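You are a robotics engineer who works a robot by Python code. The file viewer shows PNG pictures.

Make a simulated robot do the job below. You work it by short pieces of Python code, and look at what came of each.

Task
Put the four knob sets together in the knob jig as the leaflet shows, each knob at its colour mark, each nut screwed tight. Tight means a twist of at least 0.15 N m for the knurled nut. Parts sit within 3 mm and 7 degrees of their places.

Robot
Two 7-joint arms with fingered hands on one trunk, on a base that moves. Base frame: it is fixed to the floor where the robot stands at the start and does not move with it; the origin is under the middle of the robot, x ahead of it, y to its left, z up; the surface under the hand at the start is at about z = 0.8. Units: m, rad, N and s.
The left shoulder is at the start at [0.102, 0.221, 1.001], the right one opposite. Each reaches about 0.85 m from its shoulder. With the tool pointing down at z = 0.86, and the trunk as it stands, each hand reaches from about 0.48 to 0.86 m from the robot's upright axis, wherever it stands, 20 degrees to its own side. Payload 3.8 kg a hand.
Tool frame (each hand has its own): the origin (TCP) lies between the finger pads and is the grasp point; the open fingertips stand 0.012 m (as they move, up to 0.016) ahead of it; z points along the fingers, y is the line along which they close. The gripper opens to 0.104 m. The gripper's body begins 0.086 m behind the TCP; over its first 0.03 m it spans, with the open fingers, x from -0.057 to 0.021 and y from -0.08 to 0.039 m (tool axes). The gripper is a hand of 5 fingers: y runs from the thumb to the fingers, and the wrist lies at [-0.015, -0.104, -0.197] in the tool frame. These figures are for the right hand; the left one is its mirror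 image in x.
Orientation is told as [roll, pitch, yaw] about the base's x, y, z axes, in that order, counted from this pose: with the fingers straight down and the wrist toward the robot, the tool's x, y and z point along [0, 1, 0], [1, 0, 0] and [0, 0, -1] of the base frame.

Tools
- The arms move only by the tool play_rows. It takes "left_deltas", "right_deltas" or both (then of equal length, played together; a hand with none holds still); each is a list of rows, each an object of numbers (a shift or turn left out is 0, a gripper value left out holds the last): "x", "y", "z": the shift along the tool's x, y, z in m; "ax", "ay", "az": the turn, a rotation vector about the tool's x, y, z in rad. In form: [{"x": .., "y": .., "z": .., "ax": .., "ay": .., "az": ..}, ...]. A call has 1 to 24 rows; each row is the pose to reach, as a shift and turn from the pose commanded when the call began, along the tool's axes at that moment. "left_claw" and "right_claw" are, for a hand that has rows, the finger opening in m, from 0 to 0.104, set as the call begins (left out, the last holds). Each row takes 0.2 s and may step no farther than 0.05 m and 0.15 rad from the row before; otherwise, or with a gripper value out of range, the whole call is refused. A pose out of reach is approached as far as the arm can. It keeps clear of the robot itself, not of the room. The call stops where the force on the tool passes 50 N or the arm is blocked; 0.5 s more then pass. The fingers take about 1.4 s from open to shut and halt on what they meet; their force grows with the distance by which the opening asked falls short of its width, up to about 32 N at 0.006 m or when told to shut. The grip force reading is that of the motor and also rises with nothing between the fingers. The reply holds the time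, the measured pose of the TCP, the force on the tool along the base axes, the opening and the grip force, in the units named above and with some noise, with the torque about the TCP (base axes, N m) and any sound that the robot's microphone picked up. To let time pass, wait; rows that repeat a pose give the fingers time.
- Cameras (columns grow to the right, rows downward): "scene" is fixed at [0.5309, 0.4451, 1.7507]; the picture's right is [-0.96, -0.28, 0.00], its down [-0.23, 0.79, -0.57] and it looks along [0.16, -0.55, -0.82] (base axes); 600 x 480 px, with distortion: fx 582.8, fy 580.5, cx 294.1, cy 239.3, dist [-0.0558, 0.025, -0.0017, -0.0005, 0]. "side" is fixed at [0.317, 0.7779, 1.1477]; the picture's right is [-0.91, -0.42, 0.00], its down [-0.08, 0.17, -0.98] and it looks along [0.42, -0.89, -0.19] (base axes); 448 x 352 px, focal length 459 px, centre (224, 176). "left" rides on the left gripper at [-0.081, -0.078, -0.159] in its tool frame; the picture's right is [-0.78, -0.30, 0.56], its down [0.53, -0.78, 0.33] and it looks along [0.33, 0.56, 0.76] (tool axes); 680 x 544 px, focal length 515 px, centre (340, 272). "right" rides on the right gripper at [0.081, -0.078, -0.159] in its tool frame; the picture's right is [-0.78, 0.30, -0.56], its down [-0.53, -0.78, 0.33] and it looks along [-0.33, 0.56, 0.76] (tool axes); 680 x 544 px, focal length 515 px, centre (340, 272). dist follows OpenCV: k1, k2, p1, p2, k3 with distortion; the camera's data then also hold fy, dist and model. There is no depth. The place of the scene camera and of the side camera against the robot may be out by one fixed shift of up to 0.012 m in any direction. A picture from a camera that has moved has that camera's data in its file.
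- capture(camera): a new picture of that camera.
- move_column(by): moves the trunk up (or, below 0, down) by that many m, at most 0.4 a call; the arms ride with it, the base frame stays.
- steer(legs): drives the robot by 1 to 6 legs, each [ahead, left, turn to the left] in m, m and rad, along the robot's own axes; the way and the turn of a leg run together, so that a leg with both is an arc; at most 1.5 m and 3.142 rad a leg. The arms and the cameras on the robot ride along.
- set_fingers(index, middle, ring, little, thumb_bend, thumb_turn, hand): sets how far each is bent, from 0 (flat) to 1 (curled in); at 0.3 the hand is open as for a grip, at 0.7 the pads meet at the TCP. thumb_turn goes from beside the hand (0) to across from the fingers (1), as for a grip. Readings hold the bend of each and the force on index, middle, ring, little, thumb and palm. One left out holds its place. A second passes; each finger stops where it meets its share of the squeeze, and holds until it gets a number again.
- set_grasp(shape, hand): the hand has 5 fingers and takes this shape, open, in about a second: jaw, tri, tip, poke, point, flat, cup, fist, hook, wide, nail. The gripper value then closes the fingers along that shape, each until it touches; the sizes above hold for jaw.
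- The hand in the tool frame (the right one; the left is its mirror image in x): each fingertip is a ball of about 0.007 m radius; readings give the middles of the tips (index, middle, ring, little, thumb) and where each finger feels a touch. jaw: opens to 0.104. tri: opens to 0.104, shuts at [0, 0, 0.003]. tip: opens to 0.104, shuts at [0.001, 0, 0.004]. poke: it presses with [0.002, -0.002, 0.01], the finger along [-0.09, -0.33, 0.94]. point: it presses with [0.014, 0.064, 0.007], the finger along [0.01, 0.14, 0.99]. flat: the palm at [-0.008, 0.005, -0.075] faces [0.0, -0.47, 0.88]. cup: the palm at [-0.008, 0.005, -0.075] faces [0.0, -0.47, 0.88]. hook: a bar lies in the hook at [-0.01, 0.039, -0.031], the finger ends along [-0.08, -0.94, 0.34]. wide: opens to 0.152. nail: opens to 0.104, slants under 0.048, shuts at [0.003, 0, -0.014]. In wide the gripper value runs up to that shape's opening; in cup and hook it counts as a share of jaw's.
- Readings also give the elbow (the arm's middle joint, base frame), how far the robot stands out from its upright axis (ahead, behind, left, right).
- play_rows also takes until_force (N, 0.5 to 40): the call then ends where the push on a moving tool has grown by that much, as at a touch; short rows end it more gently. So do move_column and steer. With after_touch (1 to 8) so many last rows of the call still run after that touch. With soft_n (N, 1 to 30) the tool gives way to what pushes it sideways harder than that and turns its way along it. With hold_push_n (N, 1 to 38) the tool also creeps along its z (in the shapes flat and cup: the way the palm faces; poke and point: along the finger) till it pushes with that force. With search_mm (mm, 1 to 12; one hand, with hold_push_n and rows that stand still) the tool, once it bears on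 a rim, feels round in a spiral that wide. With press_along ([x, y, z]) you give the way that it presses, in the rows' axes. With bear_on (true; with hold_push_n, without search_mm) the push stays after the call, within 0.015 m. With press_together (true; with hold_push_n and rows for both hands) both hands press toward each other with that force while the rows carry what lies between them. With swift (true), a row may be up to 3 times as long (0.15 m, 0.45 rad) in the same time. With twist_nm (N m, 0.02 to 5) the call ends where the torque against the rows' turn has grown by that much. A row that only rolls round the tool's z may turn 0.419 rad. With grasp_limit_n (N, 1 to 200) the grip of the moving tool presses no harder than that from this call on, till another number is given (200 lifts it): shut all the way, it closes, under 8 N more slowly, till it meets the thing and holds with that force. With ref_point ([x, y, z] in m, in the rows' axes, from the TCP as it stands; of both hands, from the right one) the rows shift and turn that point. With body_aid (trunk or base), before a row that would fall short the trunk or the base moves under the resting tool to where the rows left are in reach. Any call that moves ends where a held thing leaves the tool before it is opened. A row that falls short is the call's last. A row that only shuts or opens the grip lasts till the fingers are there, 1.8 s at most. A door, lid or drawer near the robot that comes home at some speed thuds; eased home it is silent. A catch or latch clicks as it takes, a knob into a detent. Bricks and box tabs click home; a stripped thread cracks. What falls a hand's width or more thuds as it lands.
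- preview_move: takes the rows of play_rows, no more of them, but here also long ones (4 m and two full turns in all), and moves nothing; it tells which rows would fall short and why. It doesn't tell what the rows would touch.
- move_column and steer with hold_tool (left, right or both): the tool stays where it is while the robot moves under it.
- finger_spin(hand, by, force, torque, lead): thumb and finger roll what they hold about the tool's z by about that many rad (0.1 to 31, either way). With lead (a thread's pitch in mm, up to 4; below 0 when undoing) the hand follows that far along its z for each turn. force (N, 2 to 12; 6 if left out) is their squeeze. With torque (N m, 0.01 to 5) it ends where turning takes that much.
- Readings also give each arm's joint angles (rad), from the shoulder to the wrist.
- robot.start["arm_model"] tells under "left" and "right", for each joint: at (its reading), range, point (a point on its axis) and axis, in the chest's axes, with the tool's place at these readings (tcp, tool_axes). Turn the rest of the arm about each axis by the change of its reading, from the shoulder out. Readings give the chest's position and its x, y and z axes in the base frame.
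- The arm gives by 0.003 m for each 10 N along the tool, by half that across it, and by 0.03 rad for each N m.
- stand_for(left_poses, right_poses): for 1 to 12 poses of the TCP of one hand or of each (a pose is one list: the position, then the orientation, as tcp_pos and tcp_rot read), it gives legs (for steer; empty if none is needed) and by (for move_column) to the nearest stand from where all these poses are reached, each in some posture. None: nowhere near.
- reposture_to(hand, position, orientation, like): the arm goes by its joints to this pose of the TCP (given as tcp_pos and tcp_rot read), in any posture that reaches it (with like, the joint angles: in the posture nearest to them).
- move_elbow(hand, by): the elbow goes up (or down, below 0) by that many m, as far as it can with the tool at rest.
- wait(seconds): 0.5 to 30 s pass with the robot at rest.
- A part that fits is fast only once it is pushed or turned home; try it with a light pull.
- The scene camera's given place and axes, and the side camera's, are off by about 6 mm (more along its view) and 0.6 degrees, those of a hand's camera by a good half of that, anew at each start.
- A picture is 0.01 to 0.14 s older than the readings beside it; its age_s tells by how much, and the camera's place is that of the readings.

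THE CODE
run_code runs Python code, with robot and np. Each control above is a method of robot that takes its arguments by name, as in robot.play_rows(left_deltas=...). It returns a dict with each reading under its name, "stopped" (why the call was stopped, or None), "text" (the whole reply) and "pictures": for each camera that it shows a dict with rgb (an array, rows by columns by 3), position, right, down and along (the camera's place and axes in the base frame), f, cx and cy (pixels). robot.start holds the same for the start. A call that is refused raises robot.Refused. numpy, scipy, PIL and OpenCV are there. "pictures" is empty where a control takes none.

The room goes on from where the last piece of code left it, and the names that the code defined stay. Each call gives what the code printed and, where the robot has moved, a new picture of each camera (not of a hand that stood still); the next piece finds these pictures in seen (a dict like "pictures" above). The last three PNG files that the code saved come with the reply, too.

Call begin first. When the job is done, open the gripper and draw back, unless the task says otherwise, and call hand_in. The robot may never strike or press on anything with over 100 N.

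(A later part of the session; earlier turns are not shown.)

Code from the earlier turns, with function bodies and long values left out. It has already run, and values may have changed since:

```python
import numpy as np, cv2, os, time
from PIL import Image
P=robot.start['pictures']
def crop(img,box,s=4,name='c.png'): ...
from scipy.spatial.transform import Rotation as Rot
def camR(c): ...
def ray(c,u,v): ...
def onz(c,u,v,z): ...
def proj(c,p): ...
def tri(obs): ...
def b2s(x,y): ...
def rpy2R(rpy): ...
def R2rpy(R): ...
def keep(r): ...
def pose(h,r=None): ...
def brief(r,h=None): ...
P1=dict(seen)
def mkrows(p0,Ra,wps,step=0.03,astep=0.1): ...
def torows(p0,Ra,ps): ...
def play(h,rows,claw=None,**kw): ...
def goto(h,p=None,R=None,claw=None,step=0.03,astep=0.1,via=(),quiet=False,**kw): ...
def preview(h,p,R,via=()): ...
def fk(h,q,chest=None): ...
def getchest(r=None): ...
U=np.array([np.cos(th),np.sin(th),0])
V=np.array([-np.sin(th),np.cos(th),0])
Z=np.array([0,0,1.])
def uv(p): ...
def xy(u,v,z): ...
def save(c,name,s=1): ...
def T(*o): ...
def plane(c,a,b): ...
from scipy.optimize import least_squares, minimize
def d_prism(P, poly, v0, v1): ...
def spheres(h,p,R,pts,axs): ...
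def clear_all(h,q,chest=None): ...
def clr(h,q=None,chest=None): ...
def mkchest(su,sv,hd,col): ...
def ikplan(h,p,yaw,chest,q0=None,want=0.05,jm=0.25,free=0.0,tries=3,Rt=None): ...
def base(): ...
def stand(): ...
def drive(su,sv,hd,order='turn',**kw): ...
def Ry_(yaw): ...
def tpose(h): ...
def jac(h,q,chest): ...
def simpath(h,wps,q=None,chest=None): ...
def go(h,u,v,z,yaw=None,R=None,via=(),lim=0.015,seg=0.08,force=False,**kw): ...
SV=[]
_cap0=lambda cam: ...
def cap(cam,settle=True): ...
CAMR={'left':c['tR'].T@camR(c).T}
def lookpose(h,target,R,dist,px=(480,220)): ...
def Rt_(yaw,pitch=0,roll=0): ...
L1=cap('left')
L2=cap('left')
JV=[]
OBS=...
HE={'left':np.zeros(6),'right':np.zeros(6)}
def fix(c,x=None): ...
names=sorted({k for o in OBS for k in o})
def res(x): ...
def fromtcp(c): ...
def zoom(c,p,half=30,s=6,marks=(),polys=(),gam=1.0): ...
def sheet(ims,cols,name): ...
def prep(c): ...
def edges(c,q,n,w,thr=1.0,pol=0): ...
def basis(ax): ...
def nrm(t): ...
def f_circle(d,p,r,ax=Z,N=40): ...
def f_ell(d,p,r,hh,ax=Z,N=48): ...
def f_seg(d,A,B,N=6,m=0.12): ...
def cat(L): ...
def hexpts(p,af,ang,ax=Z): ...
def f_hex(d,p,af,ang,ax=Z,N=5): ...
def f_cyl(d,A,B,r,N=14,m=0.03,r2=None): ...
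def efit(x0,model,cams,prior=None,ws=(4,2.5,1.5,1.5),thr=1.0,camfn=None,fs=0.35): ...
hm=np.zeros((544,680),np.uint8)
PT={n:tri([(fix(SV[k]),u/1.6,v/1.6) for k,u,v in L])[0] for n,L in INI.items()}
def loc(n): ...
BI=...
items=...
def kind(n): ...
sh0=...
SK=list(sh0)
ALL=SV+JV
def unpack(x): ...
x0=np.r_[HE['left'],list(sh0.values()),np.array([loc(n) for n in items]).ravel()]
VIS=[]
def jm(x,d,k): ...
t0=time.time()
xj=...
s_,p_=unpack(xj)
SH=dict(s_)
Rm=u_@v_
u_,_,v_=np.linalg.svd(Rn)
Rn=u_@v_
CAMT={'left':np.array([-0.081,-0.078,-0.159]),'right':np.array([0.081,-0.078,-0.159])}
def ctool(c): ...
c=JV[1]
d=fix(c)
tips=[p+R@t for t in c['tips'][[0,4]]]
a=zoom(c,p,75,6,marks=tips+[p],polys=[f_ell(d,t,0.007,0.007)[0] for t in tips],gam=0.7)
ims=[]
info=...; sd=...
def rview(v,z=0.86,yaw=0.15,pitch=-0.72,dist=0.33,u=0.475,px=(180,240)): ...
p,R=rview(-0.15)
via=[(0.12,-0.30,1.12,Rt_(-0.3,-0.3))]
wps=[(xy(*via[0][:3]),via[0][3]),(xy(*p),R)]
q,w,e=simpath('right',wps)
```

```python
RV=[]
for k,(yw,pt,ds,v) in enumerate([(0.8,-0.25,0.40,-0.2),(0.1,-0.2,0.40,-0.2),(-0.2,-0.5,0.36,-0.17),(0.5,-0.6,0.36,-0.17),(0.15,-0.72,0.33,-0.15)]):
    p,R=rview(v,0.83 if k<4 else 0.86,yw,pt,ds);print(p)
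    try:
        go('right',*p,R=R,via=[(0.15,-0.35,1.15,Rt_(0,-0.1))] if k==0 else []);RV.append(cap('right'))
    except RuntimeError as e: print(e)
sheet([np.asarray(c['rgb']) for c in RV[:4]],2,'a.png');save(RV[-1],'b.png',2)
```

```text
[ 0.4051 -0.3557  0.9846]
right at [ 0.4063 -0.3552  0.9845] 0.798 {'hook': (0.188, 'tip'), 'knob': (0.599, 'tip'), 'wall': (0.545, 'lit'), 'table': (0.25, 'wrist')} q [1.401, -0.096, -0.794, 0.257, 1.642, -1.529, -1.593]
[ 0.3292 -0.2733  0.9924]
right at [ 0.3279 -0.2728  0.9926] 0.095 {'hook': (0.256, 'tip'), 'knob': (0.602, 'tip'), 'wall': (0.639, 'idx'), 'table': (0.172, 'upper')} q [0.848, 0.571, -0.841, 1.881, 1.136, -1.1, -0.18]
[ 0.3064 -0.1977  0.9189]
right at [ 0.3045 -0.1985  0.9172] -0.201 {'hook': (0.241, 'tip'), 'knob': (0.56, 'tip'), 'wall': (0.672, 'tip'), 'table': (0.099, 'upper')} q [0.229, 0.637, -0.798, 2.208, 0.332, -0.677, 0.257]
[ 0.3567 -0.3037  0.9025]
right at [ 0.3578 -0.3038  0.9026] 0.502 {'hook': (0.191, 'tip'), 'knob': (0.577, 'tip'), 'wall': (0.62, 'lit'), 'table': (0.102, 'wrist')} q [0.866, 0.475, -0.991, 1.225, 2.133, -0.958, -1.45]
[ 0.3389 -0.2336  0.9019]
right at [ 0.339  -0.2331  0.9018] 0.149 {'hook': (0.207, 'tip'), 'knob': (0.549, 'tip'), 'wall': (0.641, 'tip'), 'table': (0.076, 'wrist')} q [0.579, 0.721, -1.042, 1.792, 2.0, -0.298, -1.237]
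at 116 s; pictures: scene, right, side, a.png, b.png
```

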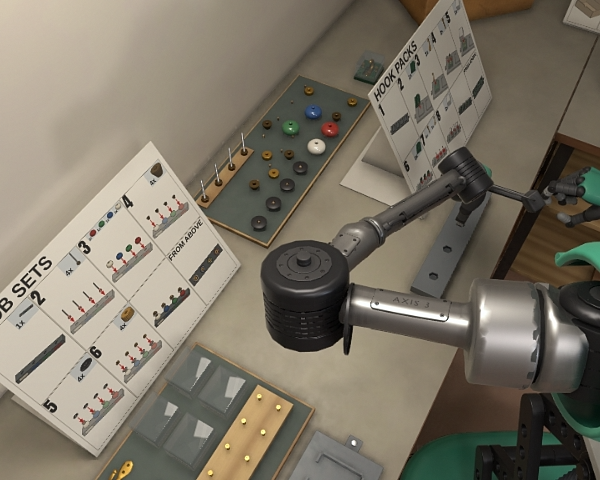

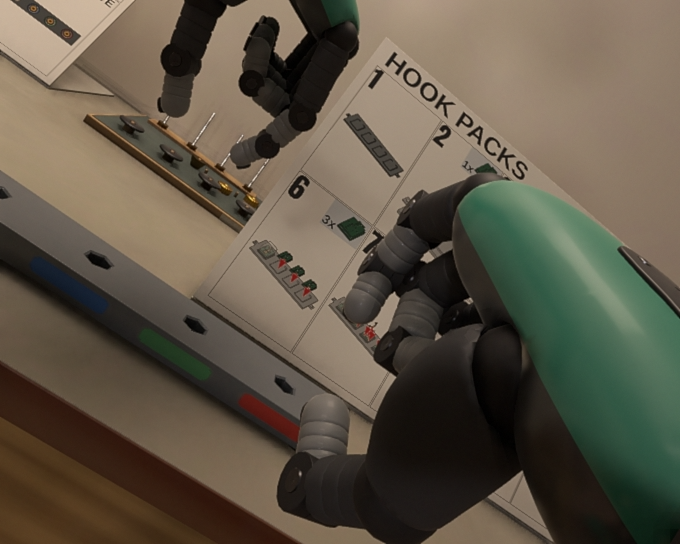

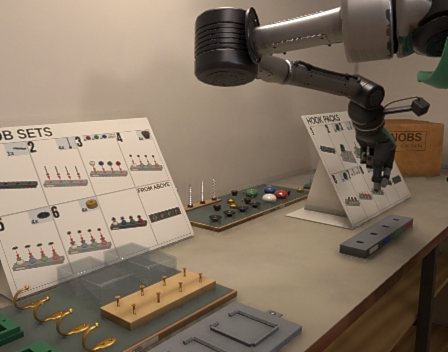

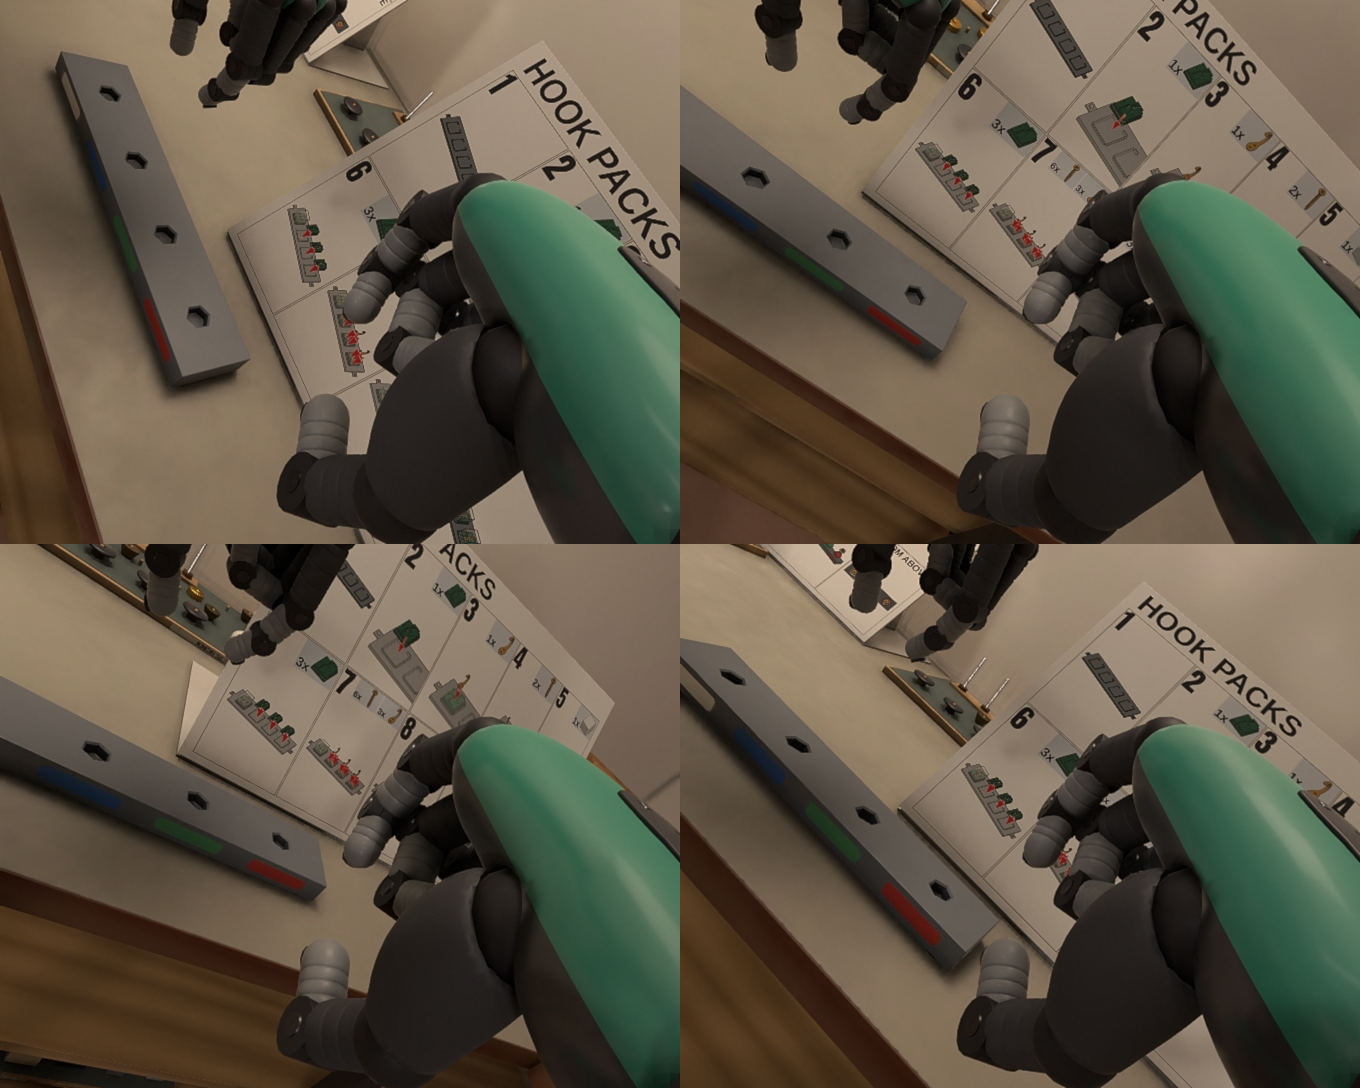

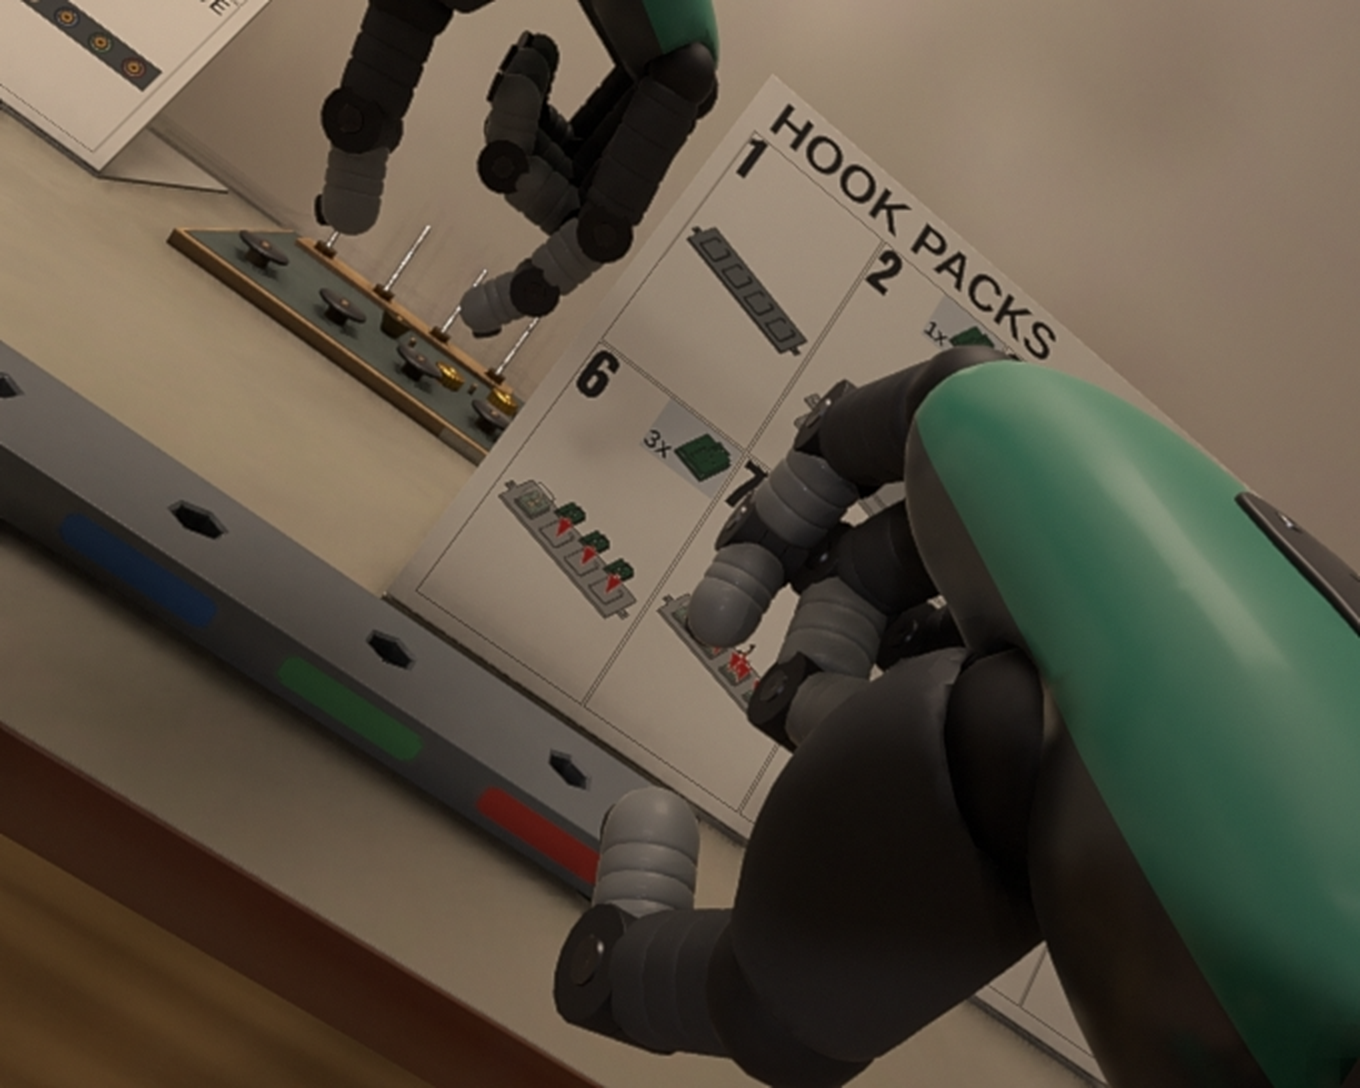

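```python
LV=[]
tg=xy(0.60,-0.30,0.91)
for yw,pt,rl,ds,px in [(-1.2,0,0,0.36,(430,140)),(-0.9,-0.35,0.2,0.38,(480,200)),(-1.3,-0.2,0.45,0.38,(480,300)),(-1.0,-0.5,-0.2,0.38,(400,120))]:
    R=Rt_(yw,pt,rl);p=lookpose('left',tg,R,ds,px);print(p)
    try:
        go('left',*p,R=R,lim=0.03);LV.append(cap('left'))
    except RuntimeError as e: print(e)
sheet([np.asarray(c['rgb']) for c in LV[:4]],2,'a.png')
```

```text
[ 0.5967 -0.1257  1.017 ]
left at [ 0.5942 -0.1253  1.0179] -1.197 {'hook': (0.045, 'lit'), 'knob': (0.329, 'lit'), 'wall': (0.339, 'lit'), 'table': (0.325, 'upper')} q [1.248, 1.447, -1.213, 2.037, 1.223, -0.986, 0.504]
[ 0.511  -0.1375  1.0194]
left at [ 0.5121 -0.1384  1.0195] -0.909 {'hook': (0.116, 'tip'), 'knob': (0.323, 'upper'), 'wall': (0.378, 'upper'), 'table': (0.266, 'wrist')} q [1.131, 1.246, -1.3, 2.445, 0.305, -1.501, 1.316]
[ 0.5154 -0.2056  1.0653]
left at [ 0.5156 -0.2076  1.0663] -1.3 {'hook': (0.138, 'tip'), 'knob': (0.327, 'upper'), 'wall': (0.375, 'upper'), 'table': (0.302, 'upper')} q [1.347, 1.049, -1.281, 2.211, 0.567, -1.435, 0.77]
[ 0.5429 -0.0817  0.8985]
left at [ 0.5445 -0.0819  0.8992] -0.996 {'hook': (0.081, 'tip'), 'knob': (0.273, 'lit'), 'wall': (0.396, 'lit'), 'table': (0.116, 'wrist')} q [0.784, 1.627, -1.531, 2.25, -0.731, -0.618, 2.286]
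at 128 s; pictures: scene, left, side, a.png
```

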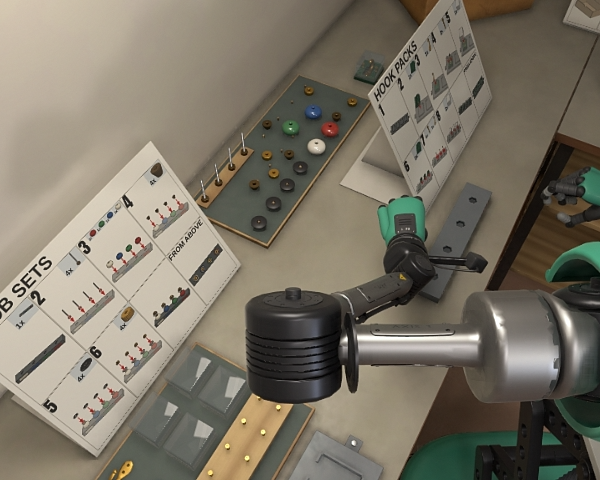

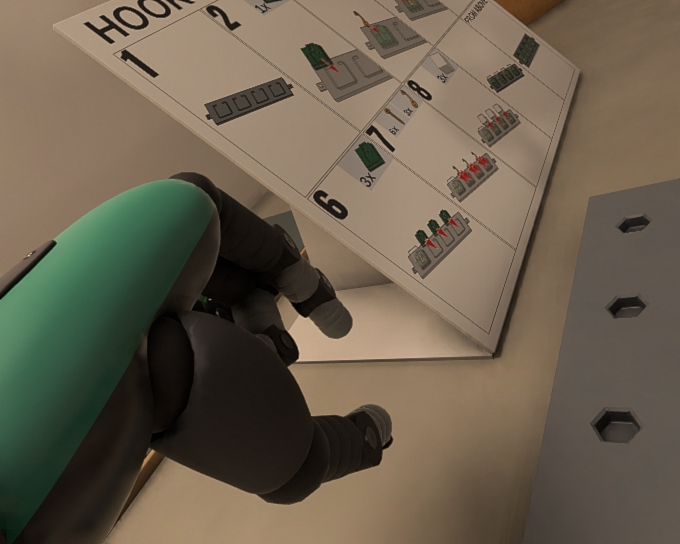

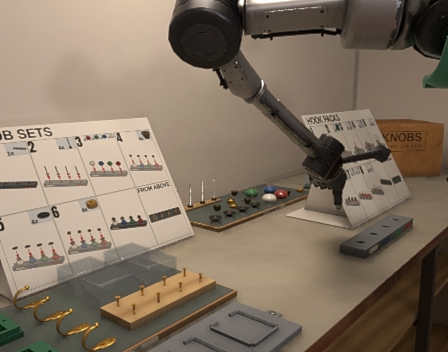

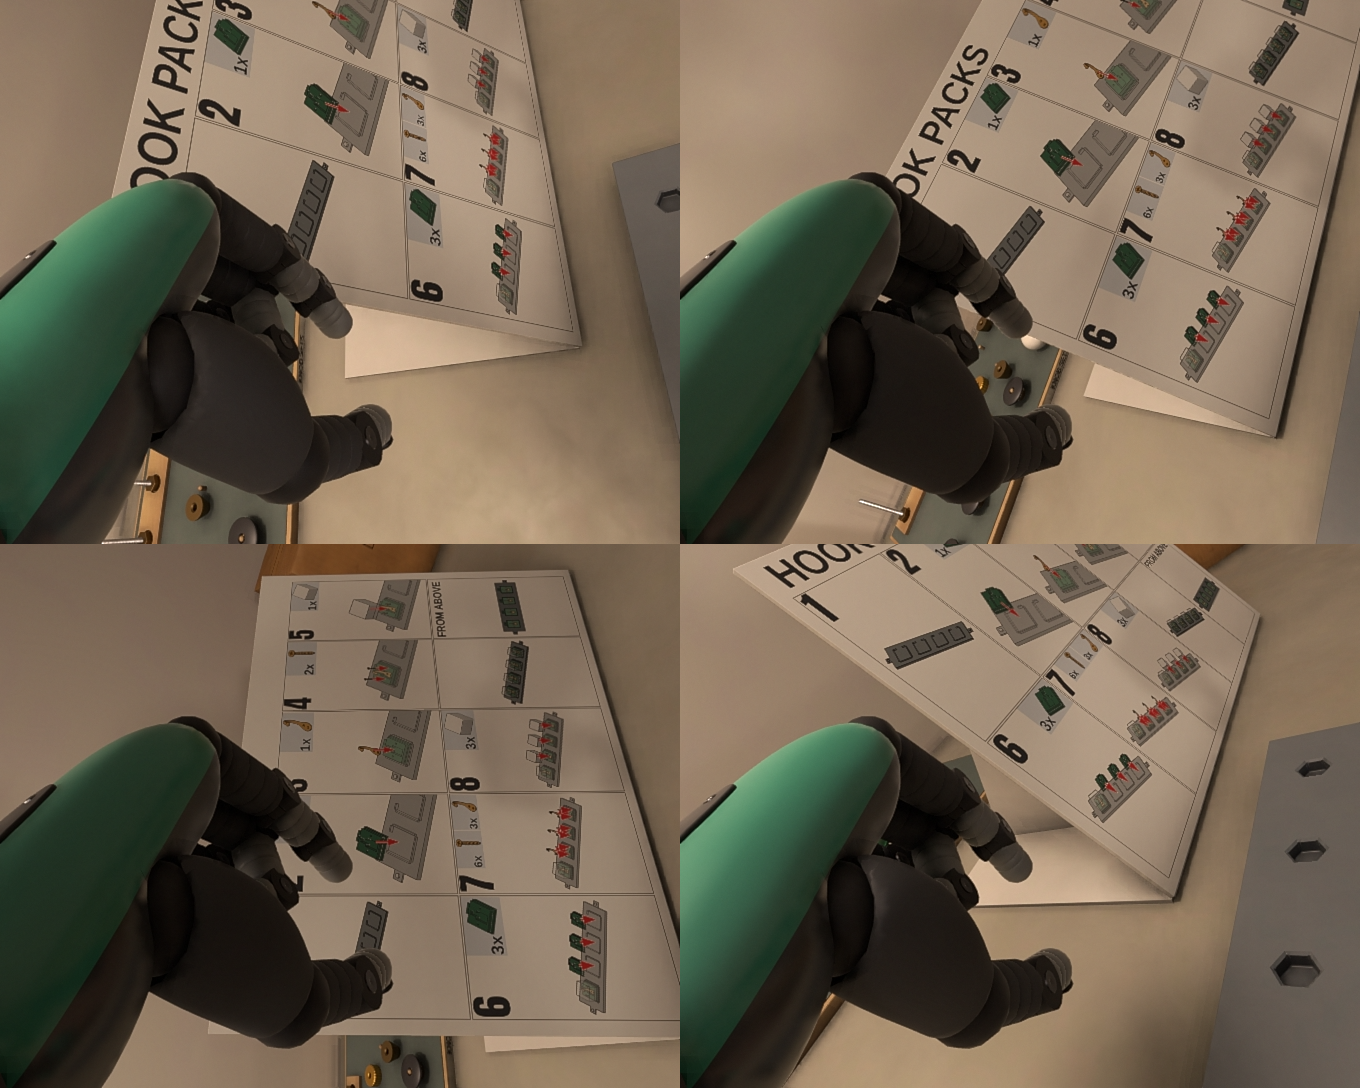

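```python
Pr0=dict(P['right'],cam='right');Pr1=dict(P1['right'],cam='right')
CV=LV+JV+RV+[Pr0,Pr1]
hmr=np.zeros((544,680),np.uint8)
cv2.fillPoly(hmr,[np.array([(680,280),(580,195),(500,165),(400,190),(330,230),(335,330),(360,340),(350,385),(290,390),(265,480),(230,544),(680,544)],np.int32)],1)
for c in CV: c['mask']=(hm if c['cam']=='left' else hmr)>0
O_=xy(0.5404,-0.1787,0.8092);ex=-V;ey=xy(0.6891-0.5404,0,1.07-0.8092);ey/=np.linalg.norm(ey);en=np.cross(ex,ey)
res_=0.0007;W_,H_=600,430
gx,gy=np.meshgrid((np.arange(W_)+0.5)*res_,(np.arange(H_)+0.5)*res_)
def rect(c,O,ex,ey):
    G=O+gx[...,None]*ex+gy[...,None]*ey
    q=proj(fix(c),G).astype(np.float32)-0.5
    g=cv2.cvtColor(np.asarray(c['rgb']).astype(np.uint8),cv2.COLOR_RGB2GRAY).astype(np.float32)
    a=cv2.remap(g,q[...,0],q[...,1],cv2.INTER_CUBIC);m=cv2.remap((~c['mask']).astype(np.float32),q[...,0],q[...,1],cv2.INTER_LINEAR)>0.99
    return cv2.GaussianBlur(a,(0,0),1.0),m
def calib_round(O,ex,ey,sr):
    Rs=[rect(c,O,ex,ey) for c in CV];ref,mref=Rs[len(CV)-2];ref2,mref2=Rs[2];obs=[];pts=[]
    for rf,mrf in ((ref,mref),(ref2,mref2)):
        mk=cv2.erode(mrf.astype(np.uint8),np.ones((35,35)));mk[:30]=0;mk[-30:]=0;mk[:,:30]=0;mk[:,-30:]=0
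        cs=cv2.goodFeaturesToTrack(rf,45,0.05,22,mask=mk,blockSize=9)
        for x,y in cs[:,0].astype(int):
            t=rf[y-14:y+15,x-14:x+15];L=[]
            for k,(a,m) in enumerate(Rs):
                sl=(slice(y-14-sr,y+15+sr),slice(x-14-sr,x+15+sr))
                if not m[sl].all():continue
                s=cv2.matchTemplate(a[sl],t,cv2.TM_CCOEFF_NORMED);_,mx,_,(i,j)=cv2.minMaxLoc(s)
                if mx<0.88 or not(0<i<2*sr and 0<j<2*sr):continue
                dx=0.5*(s[j,i-1]-s[j,i+1])/(s[j,i-1]-2*mx+s[j,i+1]);dy=0.5*(s[j-1,i]-s[j+1,i])/(s[j-1,i]-2*mx+s[j+1,i])
                Pw=O+(x+i-sr+dx+0.5)*res_*ex+(y+j-sr+dy+0.5)*res_*ey;L.append((k,proj(fix(CV[k]),Pw)))
            if len(L)>=4:
                obs+=[(k,len(pts),q) for k,q in L];pts.append(((x+0.5)*res_,(y+0.5)*res_))
    K=np.array([a for a,_,_ in obs]);I=np.array([a for _,a,_ in obs]);Q=np.array([a for _,_,a in obs]);en=np.cross(ex,ey)
    def planeof(x):
        Rp=Rot.from_rotvec(x[13]*ex+x[14]*ey).as_matrix();return O+en*x[12],Rp@ex,Rp@ey
    def f(x):
        cams=[fix(c,x[:6] if c['cam']=='left' else x[6:12]) for c in CV];O2,a,b=planeof(x);n=np.cross(a,b)
        Pw=np.zeros((len(K),3));wt=np.zeros(len(K))
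        for k,d in enumerate(cams):
            s=K==k;D=np.c_[(Q[s]-[340,272])/515,np.ones(s.sum())]@camR(d);t=((O2-d['position'])@n)/(D@n);Pw[s]=d['position']+D*t[:,None]
        mean=np.array([np.bincount(I,Pw[:,j])/np.bincount(I) for j in range(3)]).T
        out=np.zeros((len(K),2))
        for k,d in enumerate(cams): out[K==k]=proj(d,mean[I[K==k]])-Q[K==k]
        return out
    def g(x):
        t=[]
        cams=[fix(c,x[:6]) for c in SV]
        for n in names: t+=list(np.ravel(tri([(d,ob[n][0]/1.6,ob[n][1]/1.6) for d,ob in zip(cams,OBS) if n in ob])[1]))
        return np.r_[f(x).ravel(),t,x[:3]*50,x[6:9]*50]
    o=least_squares(g,np.r_[HE['left'],HE['right'],0,0,0],x_scale=1e-3,loss='soft_l1',f_scale=0.3,max_nfev=15)
    e=f(o.x);print(len(pts),len(K),np.round(o.x,4));print(np.round(0.3*np.sqrt(np.diag(np.linalg.inv(o.jac.T@o.jac))),4))
    print([(int((K==k).sum()),np.round(np.median(e[K==k],0),2).tolist()) for k in range(len(CV)) if (K==k).any()],np.median(np.abs(e)),'tray',o.fun[e.size:-6].std())
    HE['left']=o.x[:6].copy();HE['right']=o.x[6:12].copy();return planeof(o.x)
t0=time.time();pl=(O_,ex,ey)
for sr in (14,6,4): pl=calib_round(*pl,sr)
print(time.time()-t0,uv(pl[0]),uv(pl[1]),uv(pl[2]))
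```

```text
66 487 [-0.0001 -0.0006 -0.0013  0.0083 -0.0023 -0.0005  0.0103  0.0002  0.0018  0.0022 -0.0131 -0.0037 -0.0045 -0.0037 -0.0019]
[0.0002 0.0002 0.0001 0.0005 0.0005 0.0003 0.0002 0.0002 0.0002 0.0004 0.0003 0.0003 0.0002 0.0006 0.0008]
[(59, [1.0, -1.34]), (61, [-2.03, -0.03]), (49, [0.1, 0.09]), (55, [0.04, 0.34]), (54, [-0.06, 0.09]), (7, [0.25, 1.88]), (6, [1.92, -1.58]), (28, [0.55, 0.05]), (32, [-0.79, -0.33]), (8, [-0.24, 0.59]), (11, [-0.23, 1.06]), (51, [0.0, 0.05]), (66, [-0.03, -0.04])] 0.21093539118052718 tray 0.7533572403753226
74 588 [ 0.0002 -0.0004 -0.0012  0.0089 -0.0025 -0.0009  0.0101  0.0004  0.0018  0.0024 -0.013  -0.0037  0.     -0.0002 -0.0005]
[0.0002 0.0002 0.0001 0.0005 0.0005 0.0002 0.0002 0.0002 0.0002 0.0003 0.0003 0.0002 0.0001 0.0006 0.0007]
[(66, [1.01, -1.4]), (68, [-2.0, 0.02]), (62, [0.05, 0.07]), (65, [0.03, 0.32]), (65, [-0.06, 0.0]), (11, [0.19, 1.84]), (8, [1.45, -1.57]), (40, [0.63, 0.08]), (44, [-0.71, -0.34]), (10, [-0.25, 0.5]), (15, [-0.55, 0.36]), (62, [0.04, 0.02]), (72, [-0.02, -0.03])] 0.19520084841263952 tray 0.8098929363333214
72 578 [ 0.0003 -0.0007 -0.0013  0.0082 -0.003  -0.0005  0.0102  0.0005  0.0017  0.0026 -0.013  -0.0038  0.0001  0.0009  0.0015]
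[0.0002 0.0002 0.0001 0.0005 0.0005 0.0002 0.0002 0.0002 0.0002 0.0003 0.0003 0.0002 0.0001 0.0006 0.0007]
[(65, [0.95, -1.38]), (66, [-1.95, -0.01]), (60, [0.05, 0.08]), (62, [0.03, 0.35]), (66, [-0.05, 0.06]), (4, [0.4, 2.2]), (10, [1.48, -1.44]), (39, [0.68, 0.09]), (45, [-0.72, -0.33]), (10, [-0.23, 0.48]), (15, [-0.57, 0.26]), (64, [0.04, 0.04]), (72, [-0.03, -0.03])] 0.19274701028371055 tray 0.8295949440815856
6.9576404094696045 [ 0.5442 -0.1787  0.807 ] [-0.0008 -1.      0.0005] [ 0.498  -0.      0.8672]
at 128 s; pictures: none, as the robot has not moved
```

```python
Pr0['tp'],Pr0['tR']=pose('right',robot.start);Pr1['tp']=np.array([0.3962,-0.4484,1.2952]);Pr1['tR']=rpy2R([0.002,-0.001,-0.001])
def blend(c,a,b=None):
    """a: share of tcp-derived position, b: of orientation"""
    b=a if b is None else b
    if 'tp' not in c: return c
    h=c['cam'];p,R=ctool(c);p=p+a*(c['tp']-p);R=Rot.from_rotvec(b*Rot.from_matrix(c['tR']@R.T).as_rotvec()).as_matrix()@R
    d=dict(c);d['position']=p+R@CAMT[h];d['right'],d['down'],d['along']=(R@CAMR[h]).T;return d
for c in CV:
    p,R=ctool(c);print(c['cam'],np.round(uv(c['tp']-p)*1000,1),np.round(uv(Rot.from_matrix(c['tR']@R.T).as_rotvec())*1000,1))
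CV0=list(CV);SV0=list(SV);HE0={k:v.copy() for k,v in HE.items()};pl0=pl
for a in (1.0,0.5):
    CV=[blend(c,a) for c in CV0];SV=[blend(c,a) for c in SV0];print('== tcp share',a)
    pl=calib_round(*pl0,8)
CV=CV0;SV=SV0;HE.update(HE0)
```

```text
left [-3.  -0.8  0.9] [ 1.  -1.2 -0.2]
left [ 0.4  0.5 -0.3] [ 0.4  1.8 -2.4]
left [-1.2 -1.1 -0.6] [ 1.7  0.9 -1.1]
left [-0.1 -1.1 -0.5] [ 2.6 -1.3  0.6]
left [-0.9 -0.   0.2] [ 1.9 -0.2 -0.7]
left [-1.4 -1.2 -0.6] [ 0.9  3.  -0.9]
right [2.2 0.3 2.2] [1.6 0.2 2.1]
right [ 0.7 -1.3  2.3] [1.6 0.7 2.6]
right [ 1.5 -0.6  2. ] [ 0.3  2.6 -0.2]
right [ 1.9 -0.5  0.1] [-0.2  1.7  1.4]
right [ 1.8 -0.5  0.5] [1.3 1.6 2.8]
right [ 0.6 -0.4  1.5] [ 1.2 -0.7 -1.5]
right [0.2 0.8 1.7] [ 0.6 -1.1  0.1]
== tcp share 1.0
71 554 [-0.0008  0.0043  0.0008  0.0172  0.0047 -0.0035  0.0034 -0.0001  0.0028 -0.005  -0.0057 -0.0023 -0.0001 -0.0084 -0.0082]
[0.0002 0.0003 0.0001 0.0006 0.0005 0.0003 0.0002 0.0002 0.0002 0.0003 0.0003 0.0003 0.0001 0.0006 0.0007]
[(65, [-0.3, 0.55]), (66, [-0.53, -0.73]), (58, [0.25, 0.44]), (63, [0.46, 0.3]), (63, [0.16, -0.54]), (9, [-0.96, 0.92]), (4, [-1.18, -0.17]), (35, [-0.17, 0.32]), (41, [-0.33, -0.1]), (9, [0.53, -1.09]), (11, [1.04, 0.22]), (60, [0.01, 0.02]), (70, [-0.07, -0.02])] 0.29579678399268516 tray 0.6669060895744923
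== tcp share 0.5
68 521 [-0.0008  0.0017 -0.0006  0.0121  0.0017 -0.0022  0.0068  0.      0.0021 -0.0011 -0.0092 -0.003  -0.0003 -0.0045 -0.0048]
[0.0002 0.0002 0.0001 0.0005 0.0004 0.0002 0.0002 0.0002 0.0002 0.0003 0.0003 0.0002 0.0001 0.0006 0.0007]
[(60, [0.37, -0.39]), (63, [-1.29, -0.4]), (53, [0.11, 0.23]), (57, [0.19, 0.33]), (58, [0.1, -0.24]), (10, [-0.29, 1.4]), (7, [0.54, -0.61]), (31, [0.07, 0.29]), (37, [-0.69, -0.06]), (10, [0.04, -0.1]), (13, [0.24, 0.79]), (56, [0.12, 0.06]), (66, [-0.02, -0.01])] 0.23437234647772698 tray 0.5310515931897344
at 128 s; pictures: none, as the robot has not moved
```

```python
def fix(c,x=None,dp=None):
    if c.get('cam') not in HE or c.get('fixed'): return c
    h=c['cam']
    if '_T' not in c:
        p,R=ctool(c)
        if 'tp' in c:
            p=0.5*(p+c['tp']);R=Rot.from_rotvec(0.5*Rot.from_matrix(c['tR']@R.T).as_rotvec()).as_matrix()@R
        c['_T']=(p,R)
    p,R=c['_T'];x=HE[h] if x is None else x;dp=c.get('dp') if dp is None else dp
    if dp is not None: p=p+dp[:3];R=cv2.Rodrigues(np.asarray(dp[3:6],float))[0]@R
    Rc=R@CAMR[h];d={k:c[k] for k in('f','cx','cy')};d['position']=p+R@CAMT[h]+Rc@x[:3]
    d['right'],d['down'],d['along']=(Rc@cv2.Rodrigues(np.asarray(x[3:6],float))[0]).T;d['fixed']=True;d['T']=(p,R)
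    return d
def matches(O,ex,ey,sr):
    Rs=[rect(c,O,ex,ey) for c in CV];obs=[];n=0
    for rf,mrf in (Rs[-2],Rs[2],Rs[7]):
        mk=cv2.erode(mrf.astype(np.uint8),np.ones((35,35)));mk[:30]=0;mk[-30:]=0;mk[:,:30]=0;mk[:,-30:]=0
        for x,y in cv2.goodFeaturesToTrack(rf,40,0.05,22,mask=mk,blockSize=9)[:,0].astype(int):
            t=rf[y-14:y+15,x-14:x+15];L=[]
            for k,(a,m) in enumerate(Rs):
                sl=(slice(y-14-sr,y+15+sr),slice(x-14-sr,x+15+sr))
                if not m[sl].all():continue
                s=cv2.matchTemplate(a[sl],t,cv2.TM_CCOEFF_NORMED);_,mx,_,(i,j)=cv2.minMaxLoc(s)
                if mx<0.88 or not(0<i<2*sr and 0<j<2*sr):continue
                dx=0.5*(s[j,i-1]-s[j,i+1])/(s[j,i-1]-2*mx+s[j,i+1]);dy=0.5*(s[j-1,i]-s[j+1,i])/(s[j-1,i]-2*mx+s[j+1,i])
                L.append((k,proj(fix(CV[k]),O+(x+i-sr+dx+0.5)*res_*ex+(y+j-sr+dy+0.5)*res_*ey)))
            if len(L)>=4: obs+=[(k,n,q) for k,q in L];n+=1
    return np.array([a for a,_,_ in obs]),np.array([a for _,a,_ in obs]),np.array([a for _,_,a in obs])
HE['left']=np.array([-0.0008,0.0017,-0.0006,0.0121,0.0017,-0.0022]);HE['right']=np.array([0.0068,0,0.0021,-0.0011,-0.0092,-0.003])
K,I,Q=matches(*pl,7);O,ex,ey=pl;en=np.cross(ex,ey);AV=CV+SV;NV=len(AV)
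sig=np.array([[0.0007]*3+[0.0012]*3 if 'tp' in c else [0.001]*3+[0.0016]*3 for c in AV])
def g(x,full=False):
    dp=x[15:].reshape(-1,6);cams=[fix(c,x[:6] if c['cam']=='left' else x[6:12],dp[i]) for i,c in enumerate(AV)]
    Rp=cv2.Rodrigues(x[13]*ex+x[14]*ey)[0];O2=O+en*x[12];n=Rp@en;Pw=np.zeros((len(K),3))
    for k in range(len(CV)):
        d=cams[k];s=K==k;D=np.c_[(Q[s]-[340,272])/515,np.ones(s.sum())]@camR(d);Pw[s]=d['position']+D*(((O2-d['position'])@n)/(D@n))[:,None]
    mean=np.array([np.bincount(I,Pw[:,j])/np.bincount(I) for j in range(3)]).T;out=np.zeros((len(K),2))
    for k in range(len(CV)): out[K==k]=proj(cams[k],mean[I[K==k]])-Q[K==k]
    out=np.sign(out)*0.3*np.sqrt(np.log1p((out/0.3)**2));t=[]
    for nn in names: t+=list(np.ravel(tri([(d,ob[nn][0]/1.6,ob[nn][1]/1.6) for d,ob in zip(cams[len(CV):],OBS) if nn in ob])[1]))
    if full: return out,np.array(t),(O2,Rp@ex,Rp@ey)
    return np.r_[out.ravel()/0.25,np.array(t)/0.35,(dp/sig).ravel(),x[:3]/0.004,x[6:9]/0.004,x[3:6]/0.007,x[9:12]/0.007]
t0=time.time()
o=least_squares(g,np.r_[HE['left'],HE['right'],np.zeros(3+6*NV)],x_scale=1e-3,max_nfev=14)
e,t,pl=g(o.x,True);print(time.time()-t0,np.round(o.x[:15],4));print(np.round(np.sqrt(np.diag(np.linalg.inv(o.jac.T@o.jac)))[:15],4));print(np.median(np.abs(e)),t.std(),(o.x[15:].reshape(-1,6)/sig).std(0))
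HE['left']=o.x[:6].copy();HE['right']=o.x[6:12].copy()
for c,dp in zip(AV,o.x[15:].reshape(-1,6)): c['dp']=dp.copy()
c=JV[1];d=fix(c);p,R=d['T'];tips=[p+R@t for t in c['tips'][[0,4]]]
ims=[zoom(cc,p,75,3,marks=tips+[p],polys=[f_ell(fix(cc),t,0.007,0.007,N=24)[0] for t in tips],gam=0.6) for cc in [c]+RV]
sheet(ims,3,'a.png')
```

```text
10.69512152671814 [ 0.0002  0.0018 -0.0005  0.0112 -0.0002 -0.002   0.0034 -0.001   0.0017 -0.0035 -0.0033 -0.0018 -0.0002  0.0034  0.0016]
[0.0007 0.0007 0.0008 0.0012 0.0013 0.0014 0.0009 0.0008 0.001  0.0013 0.0012 0.0014 0.0007 0.0012 0.0013]
0.03844013974241025 0.23546123515573647 [0.502  0.4653 0.5433 0.4276 0.3338 0.4604]
at 128 s; pictures: a.png
```

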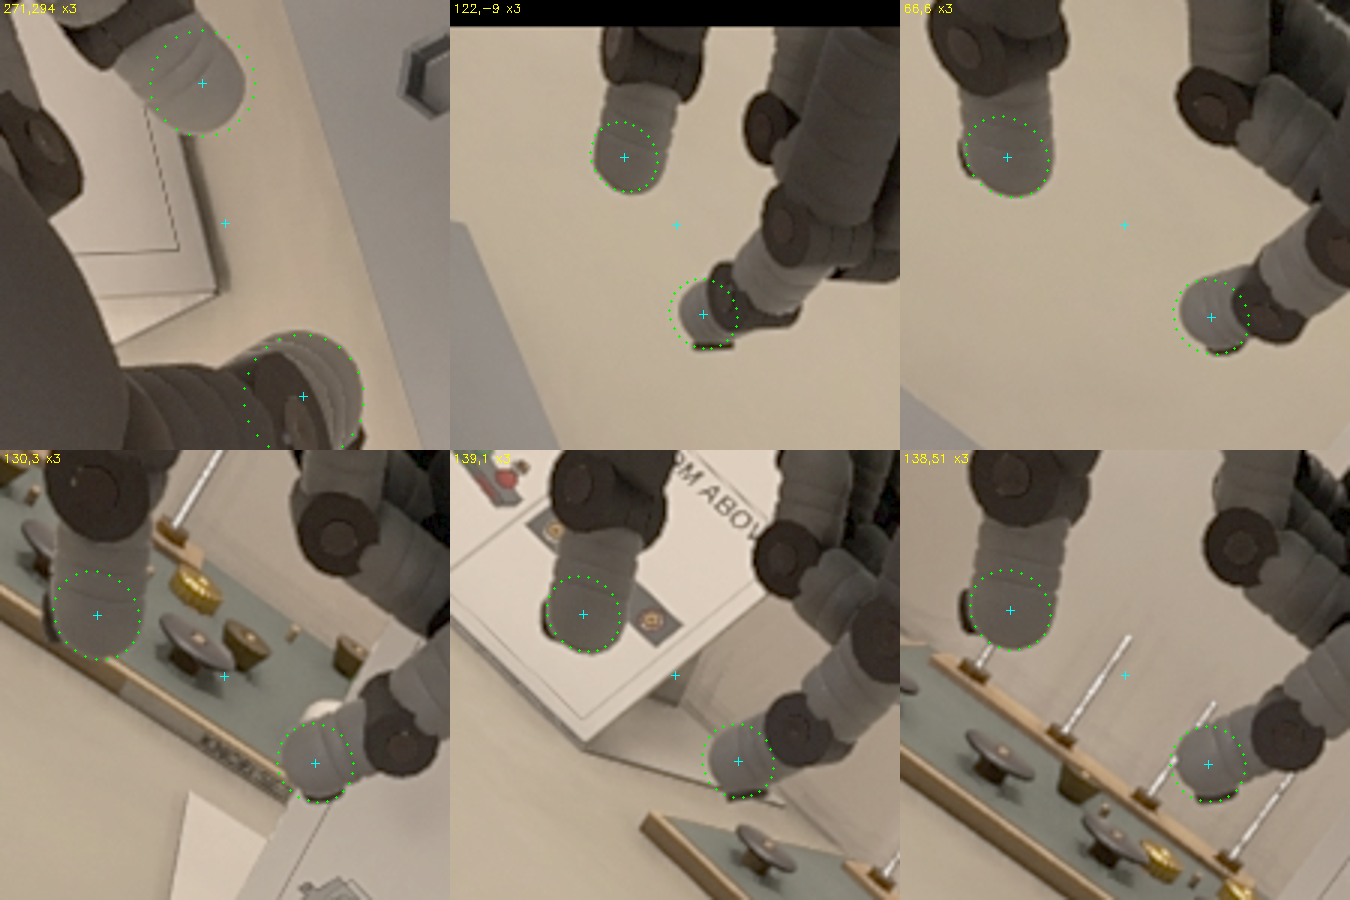

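```python
for c in SV+JV+RV+LV: c['mask']=(hm if c['cam']=='left' else hmr)>0
def vis(c,p,mg=8):
    d=fix(c)
    if (p-d['position'])@d['along']<0.05: return False
    q=proj(d,p);return bool(mg<q[0]<680-mg and mg<q[1]<544-mg and not (c.get('mask') is not None and c['mask'][int(q[1]),int(q[0])]))
for n in items:
    t=kind(n);p=PT[n].copy()
    cams=[c for c in (SV if t!='j' else JV+RV[:3]+[LV[3]]) if vis(c,p)]
    if n=='n4':cams=[c for c in cams if c is not SV[0]]
    if t in'wcn': x,info,sd=efit(np.r_[p,SH[t+'r']],lambda x,d,k:f_circle(d,x[:3],x[3]),cams,ws=(3,2,1.2),thr=1.2)
    elif t=='k': x,info,sd=efit(np.r_[p,0.0195,0.0135],lambda x,d,k:f_ell(d,x[:3],x[3],x[4]),cams,ws=(3,2,1.2),thr=1.2)
    elif t=='b': x,info,sd=efit(np.r_[p,0.014,0],lambda x,d,k:f_hex(d,x[:3],x[3],x[4]),cams,ws=(2,1.5,1.2),thr=1,prior=lambda x:np.r_[(x[2]-0.827)*300,(x[3]-0.014)*500])
    else: x,info,sd=efit(np.r_[p,0.015,0],lambda x,d,k:f_hex(d,x[:3],x[3],x[4]),cams,ws=(2,1.5,1.0),thr=1)
    PT[n]=x[:3];print(n,uv(x[:3]),x[3:],[i[2] for i in info])
def f_box(d,x):
    c=xy(x[0],x[1],x[2]);a=np.cos(x[3])*U+np.sin(x[3])*V;b=np.cross(Z,a)
    C=[c+a*sx*x[4]+b*sy*x[5] for sx,sy in((1,1),(-1,1),(-1,-1),(1,-1),(1,1))]
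    return cat([f_seg(d,C[i],C[i+1],8 if i%2==0 else 30,0.06) for i in range(4)])
x,info,sd=efit([0.4755,-0.157,0.8185,-0.005,0.0275,0.146],lambda x,d,k:f_box(d,x),JV+RV+[LV[3]],ws=(4,3,2,1.2),thr=1.5);print(x,info);JIG=x
sheet([zoom(c,PT['j3'],150,2,polys=[f_box(fix(c),x)[0]],gam=0.7) for c in (JV[0],RV[0],RV[4],LV[3])],2,'a.png')
```

```text
w1 [0.8221 0.0042 0.8257] [0.0158] [0.16, 0.13, 0.41, 0.26, 0.23]
w2 [ 0.8224 -0.0515  0.826 ] [0.0158] [0.23, 0.15, 0.21, 0.25, 0.17, 0.2]
w3 [ 0.8227 -0.1072  0.8263] [0.0158] [0.16, 0.21, 0.18, 0.16, 0.14, 0.17]
w4 [ 0.8232 -0.1629  0.8261] [0.0158] [0.16, 0.2, 0.24, 0.12, 0.19]
c1 [ 0.8818 -0.0736  0.8277] [0.0109] [0.19, 0.23, 0.14, 0.19, 0.22]
c2 [ 0.8623 -0.1829  0.8278] [0.0109] [0.29, 0.16, 0.16, 0.13, 0.17]
c3 [ 0.9525 -0.2389  0.8274] [0.0109] [0.19, 0.14]
c4 [ 0.8283 -0.3374  0.828 ] [0.0109] [0.18, 0.11, 0.13]
n1 [ 0.8645 -0.1228  0.8233] [0.0108] [0.25, 0.27, 0.22, 0.25, 0.32, 0.38]
n2 [ 0.9055 -0.1609  0.822 ] [0.0109] [0.23, 0.25, 0.35, 0.35]
n3 [ 0.9269 -0.387   0.8233] [0.011] [0.2, 0.17, 0.17]
n4 [ 0.8208 -0.4031  0.8229] [0.011] [0.21, 0.19]
white [ 0.8214 -0.2305  0.8263] [0.0196 0.0145] [0.16, 0.12, 0.14, 0.15]
red [ 0.8207 -0.291   0.8272] [0.0193 0.0135] [0.16, 0.13, 0.21]
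blue [ 0.8804 -0.3226  0.8271] [0.0194 0.0132] [0.19, 0.12, 0.17]
green [ 0.8994 -0.2534  0.8276] [0.0192 0.0125] [0.17, 0.23, 0.26, 0.21]
b1 [0.9502 0.0044 0.827 ] [0.0141 0.0847] [0.19]
b2 [ 0.9502 -0.0447  0.8276] [0.014  0.0977] [0.33, 0.56, 0.24]
b3 [ 0.95   -0.0938  0.828 ] [ 0.0136 -0.0205] [0.33, 0.58, 0.26]
b4 [ 0.9518 -0.1436  0.8256] [0.0142 0.058 ] [0.2, 0.21, 0.18, 0.27, 0.73]
j1 [ 0.4757 -0.0494  0.8192] [ 0.0155 -0.0057] [0.18, 0.53]
j2 [ 0.4756 -0.1205  0.8189] [ 0.0144 -0.0128] [0.26, 0.54, 0.16, 0.64, 0.39, 0.28]
j3 [ 0.4746 -0.1918  0.8199] [0.0147 0.0013] [0.43, 0.21, 0.15, 0.24, 0.29, 0.27]
j4 [ 0.4739 -0.2626  0.8179] [0.0148 0.0359] [0.31, 0.65, 0.56, 0.54, 0.7, 0.22]
[ 0.4737 -0.155   0.8206 -0.0043  0.0279  0.1448] [(70, 76, 0.15), (58, 76, 0.19), (76, 76, 0.24), (59, 76, 0.14), (58, 76, 0.18), (68, 76, 0.19), (49, 76, 0.14), (32, 76, 0.22)]
at 128 s; pictures: a.png
```

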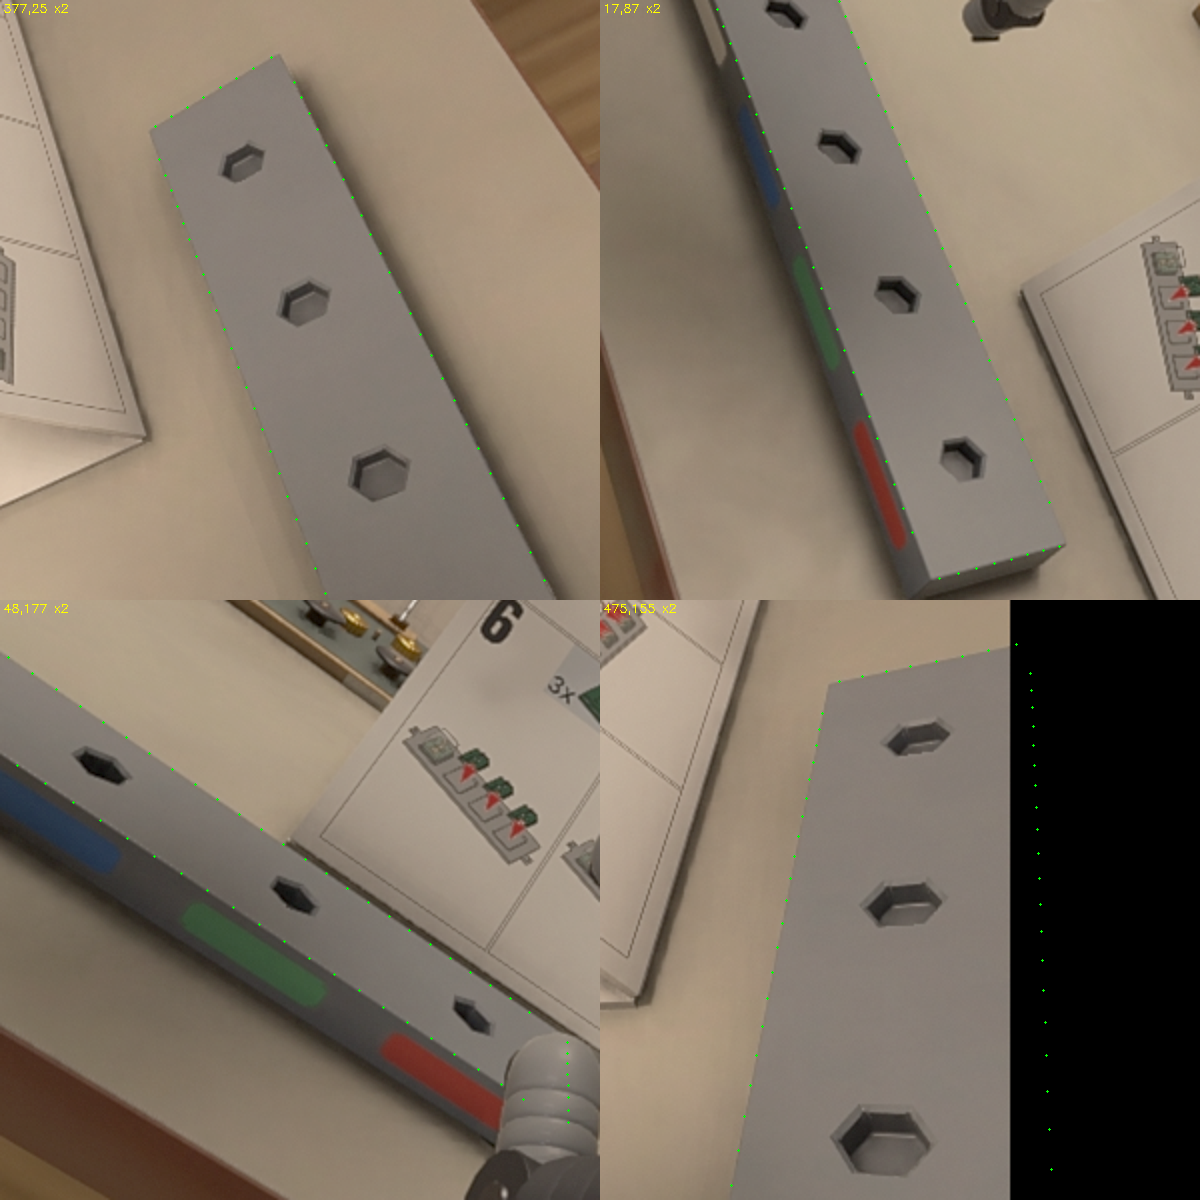

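```python
def ortho(c,u0,u1,v0,v1,z,res=0.00025,grid=0.01,gam=0.7):
    """picture on a level plane: u up, v to the left"""
    vv,uu=np.meshgrid(np.arange(v1,v0,-res)-res/2,np.arange(u1,u0,-res)-res/2)
    G=uu[...,None]*U+vv[...,None]*V+z*Z;q=proj(fix(c),G).astype(np.float32)-0.5
    a=cv2.remap(np.asarray(c['rgb']).astype(np.uint8),q[...,0],q[...,1],cv2.INTER_CUBIC);a=(255*(a/255.)**gam).astype(np.uint8)
    if grid:
        for u in np.arange(np.ceil(u0/grid),u1/grid)*grid:
            y=int((u1-u)/res);cv2.line(a,(0,y),(14,y),(0,255,255),1);cv2.putText(a,'%.3f'%u,(16,y+4),0,0.33,(0,255,255),1)
        for v in np.arange(np.ceil(v0/grid),v1/grid)*grid:
            x=int((v1-v)/res);cv2.line(a,(x,a.shape[0]-10),(x,a.shape[0]),(0,255,255),1)
    return a
sheet([ortho(c,0.93,1.05,-0.30,-0.19,0.8006) for c in (SV[0],SV[3],SV[5])]+[ortho(SV[1],0.93,1.05,-0.45,-0.34,0.8006),ortho(SV[2],0.93,1.05,-0.45,-0.34,0.8006),ortho(SV[5],0.93,1.05,-0.02,0.09,0.8006)],3,'a.png')
def pockets(x,d,k,js=(0,1,2,3)):
    L=[]
    for j in js:
        p=xy(x[0]+x[2]*(j-1.5),x[1]-x[3]*(j-1.5),0.8206)
        L.append(f_hex(d,p,x[4],x[7],N=3))
    return cat(L)
x,info,sd=efit([0.4737,-0.155,-0.0003,0.071,0.0168,0,0,-0.004],pockets,JV+RV+[LV[3]],ws=(1.0,0.8),thr=0.6,prior=lambda x:x[5:7]);print(x,info)
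sheet([zoom(c,PT[j],20,8,polys=[pockets(x,fix(c),0)[0]],gam=0.6) for c,j in ((JV[0],'j1'),(JV[0],'j2'),(JV[1],'j2'),(JV[1],'j4'),(LV[3],'j2'),(RV[0],'j4'),(RV[0],'j1'),(RV[4],'j2'))],4,'b.png');XP=x
```

```text
[ 0.4741 -0.1549 -0.0004  0.0704  0.0168 -0.      0.     -0.0037] [(49, 72, 0.31), (40, 72, 0.29), (51, 72, 0.28), (46, 72, 0.22), (45, 72, 0.22), (63, 72, 0.25), (46, 72, 0.44), (44, 72, 0.36)]
at 128 s; pictures: a.png, b.png
```

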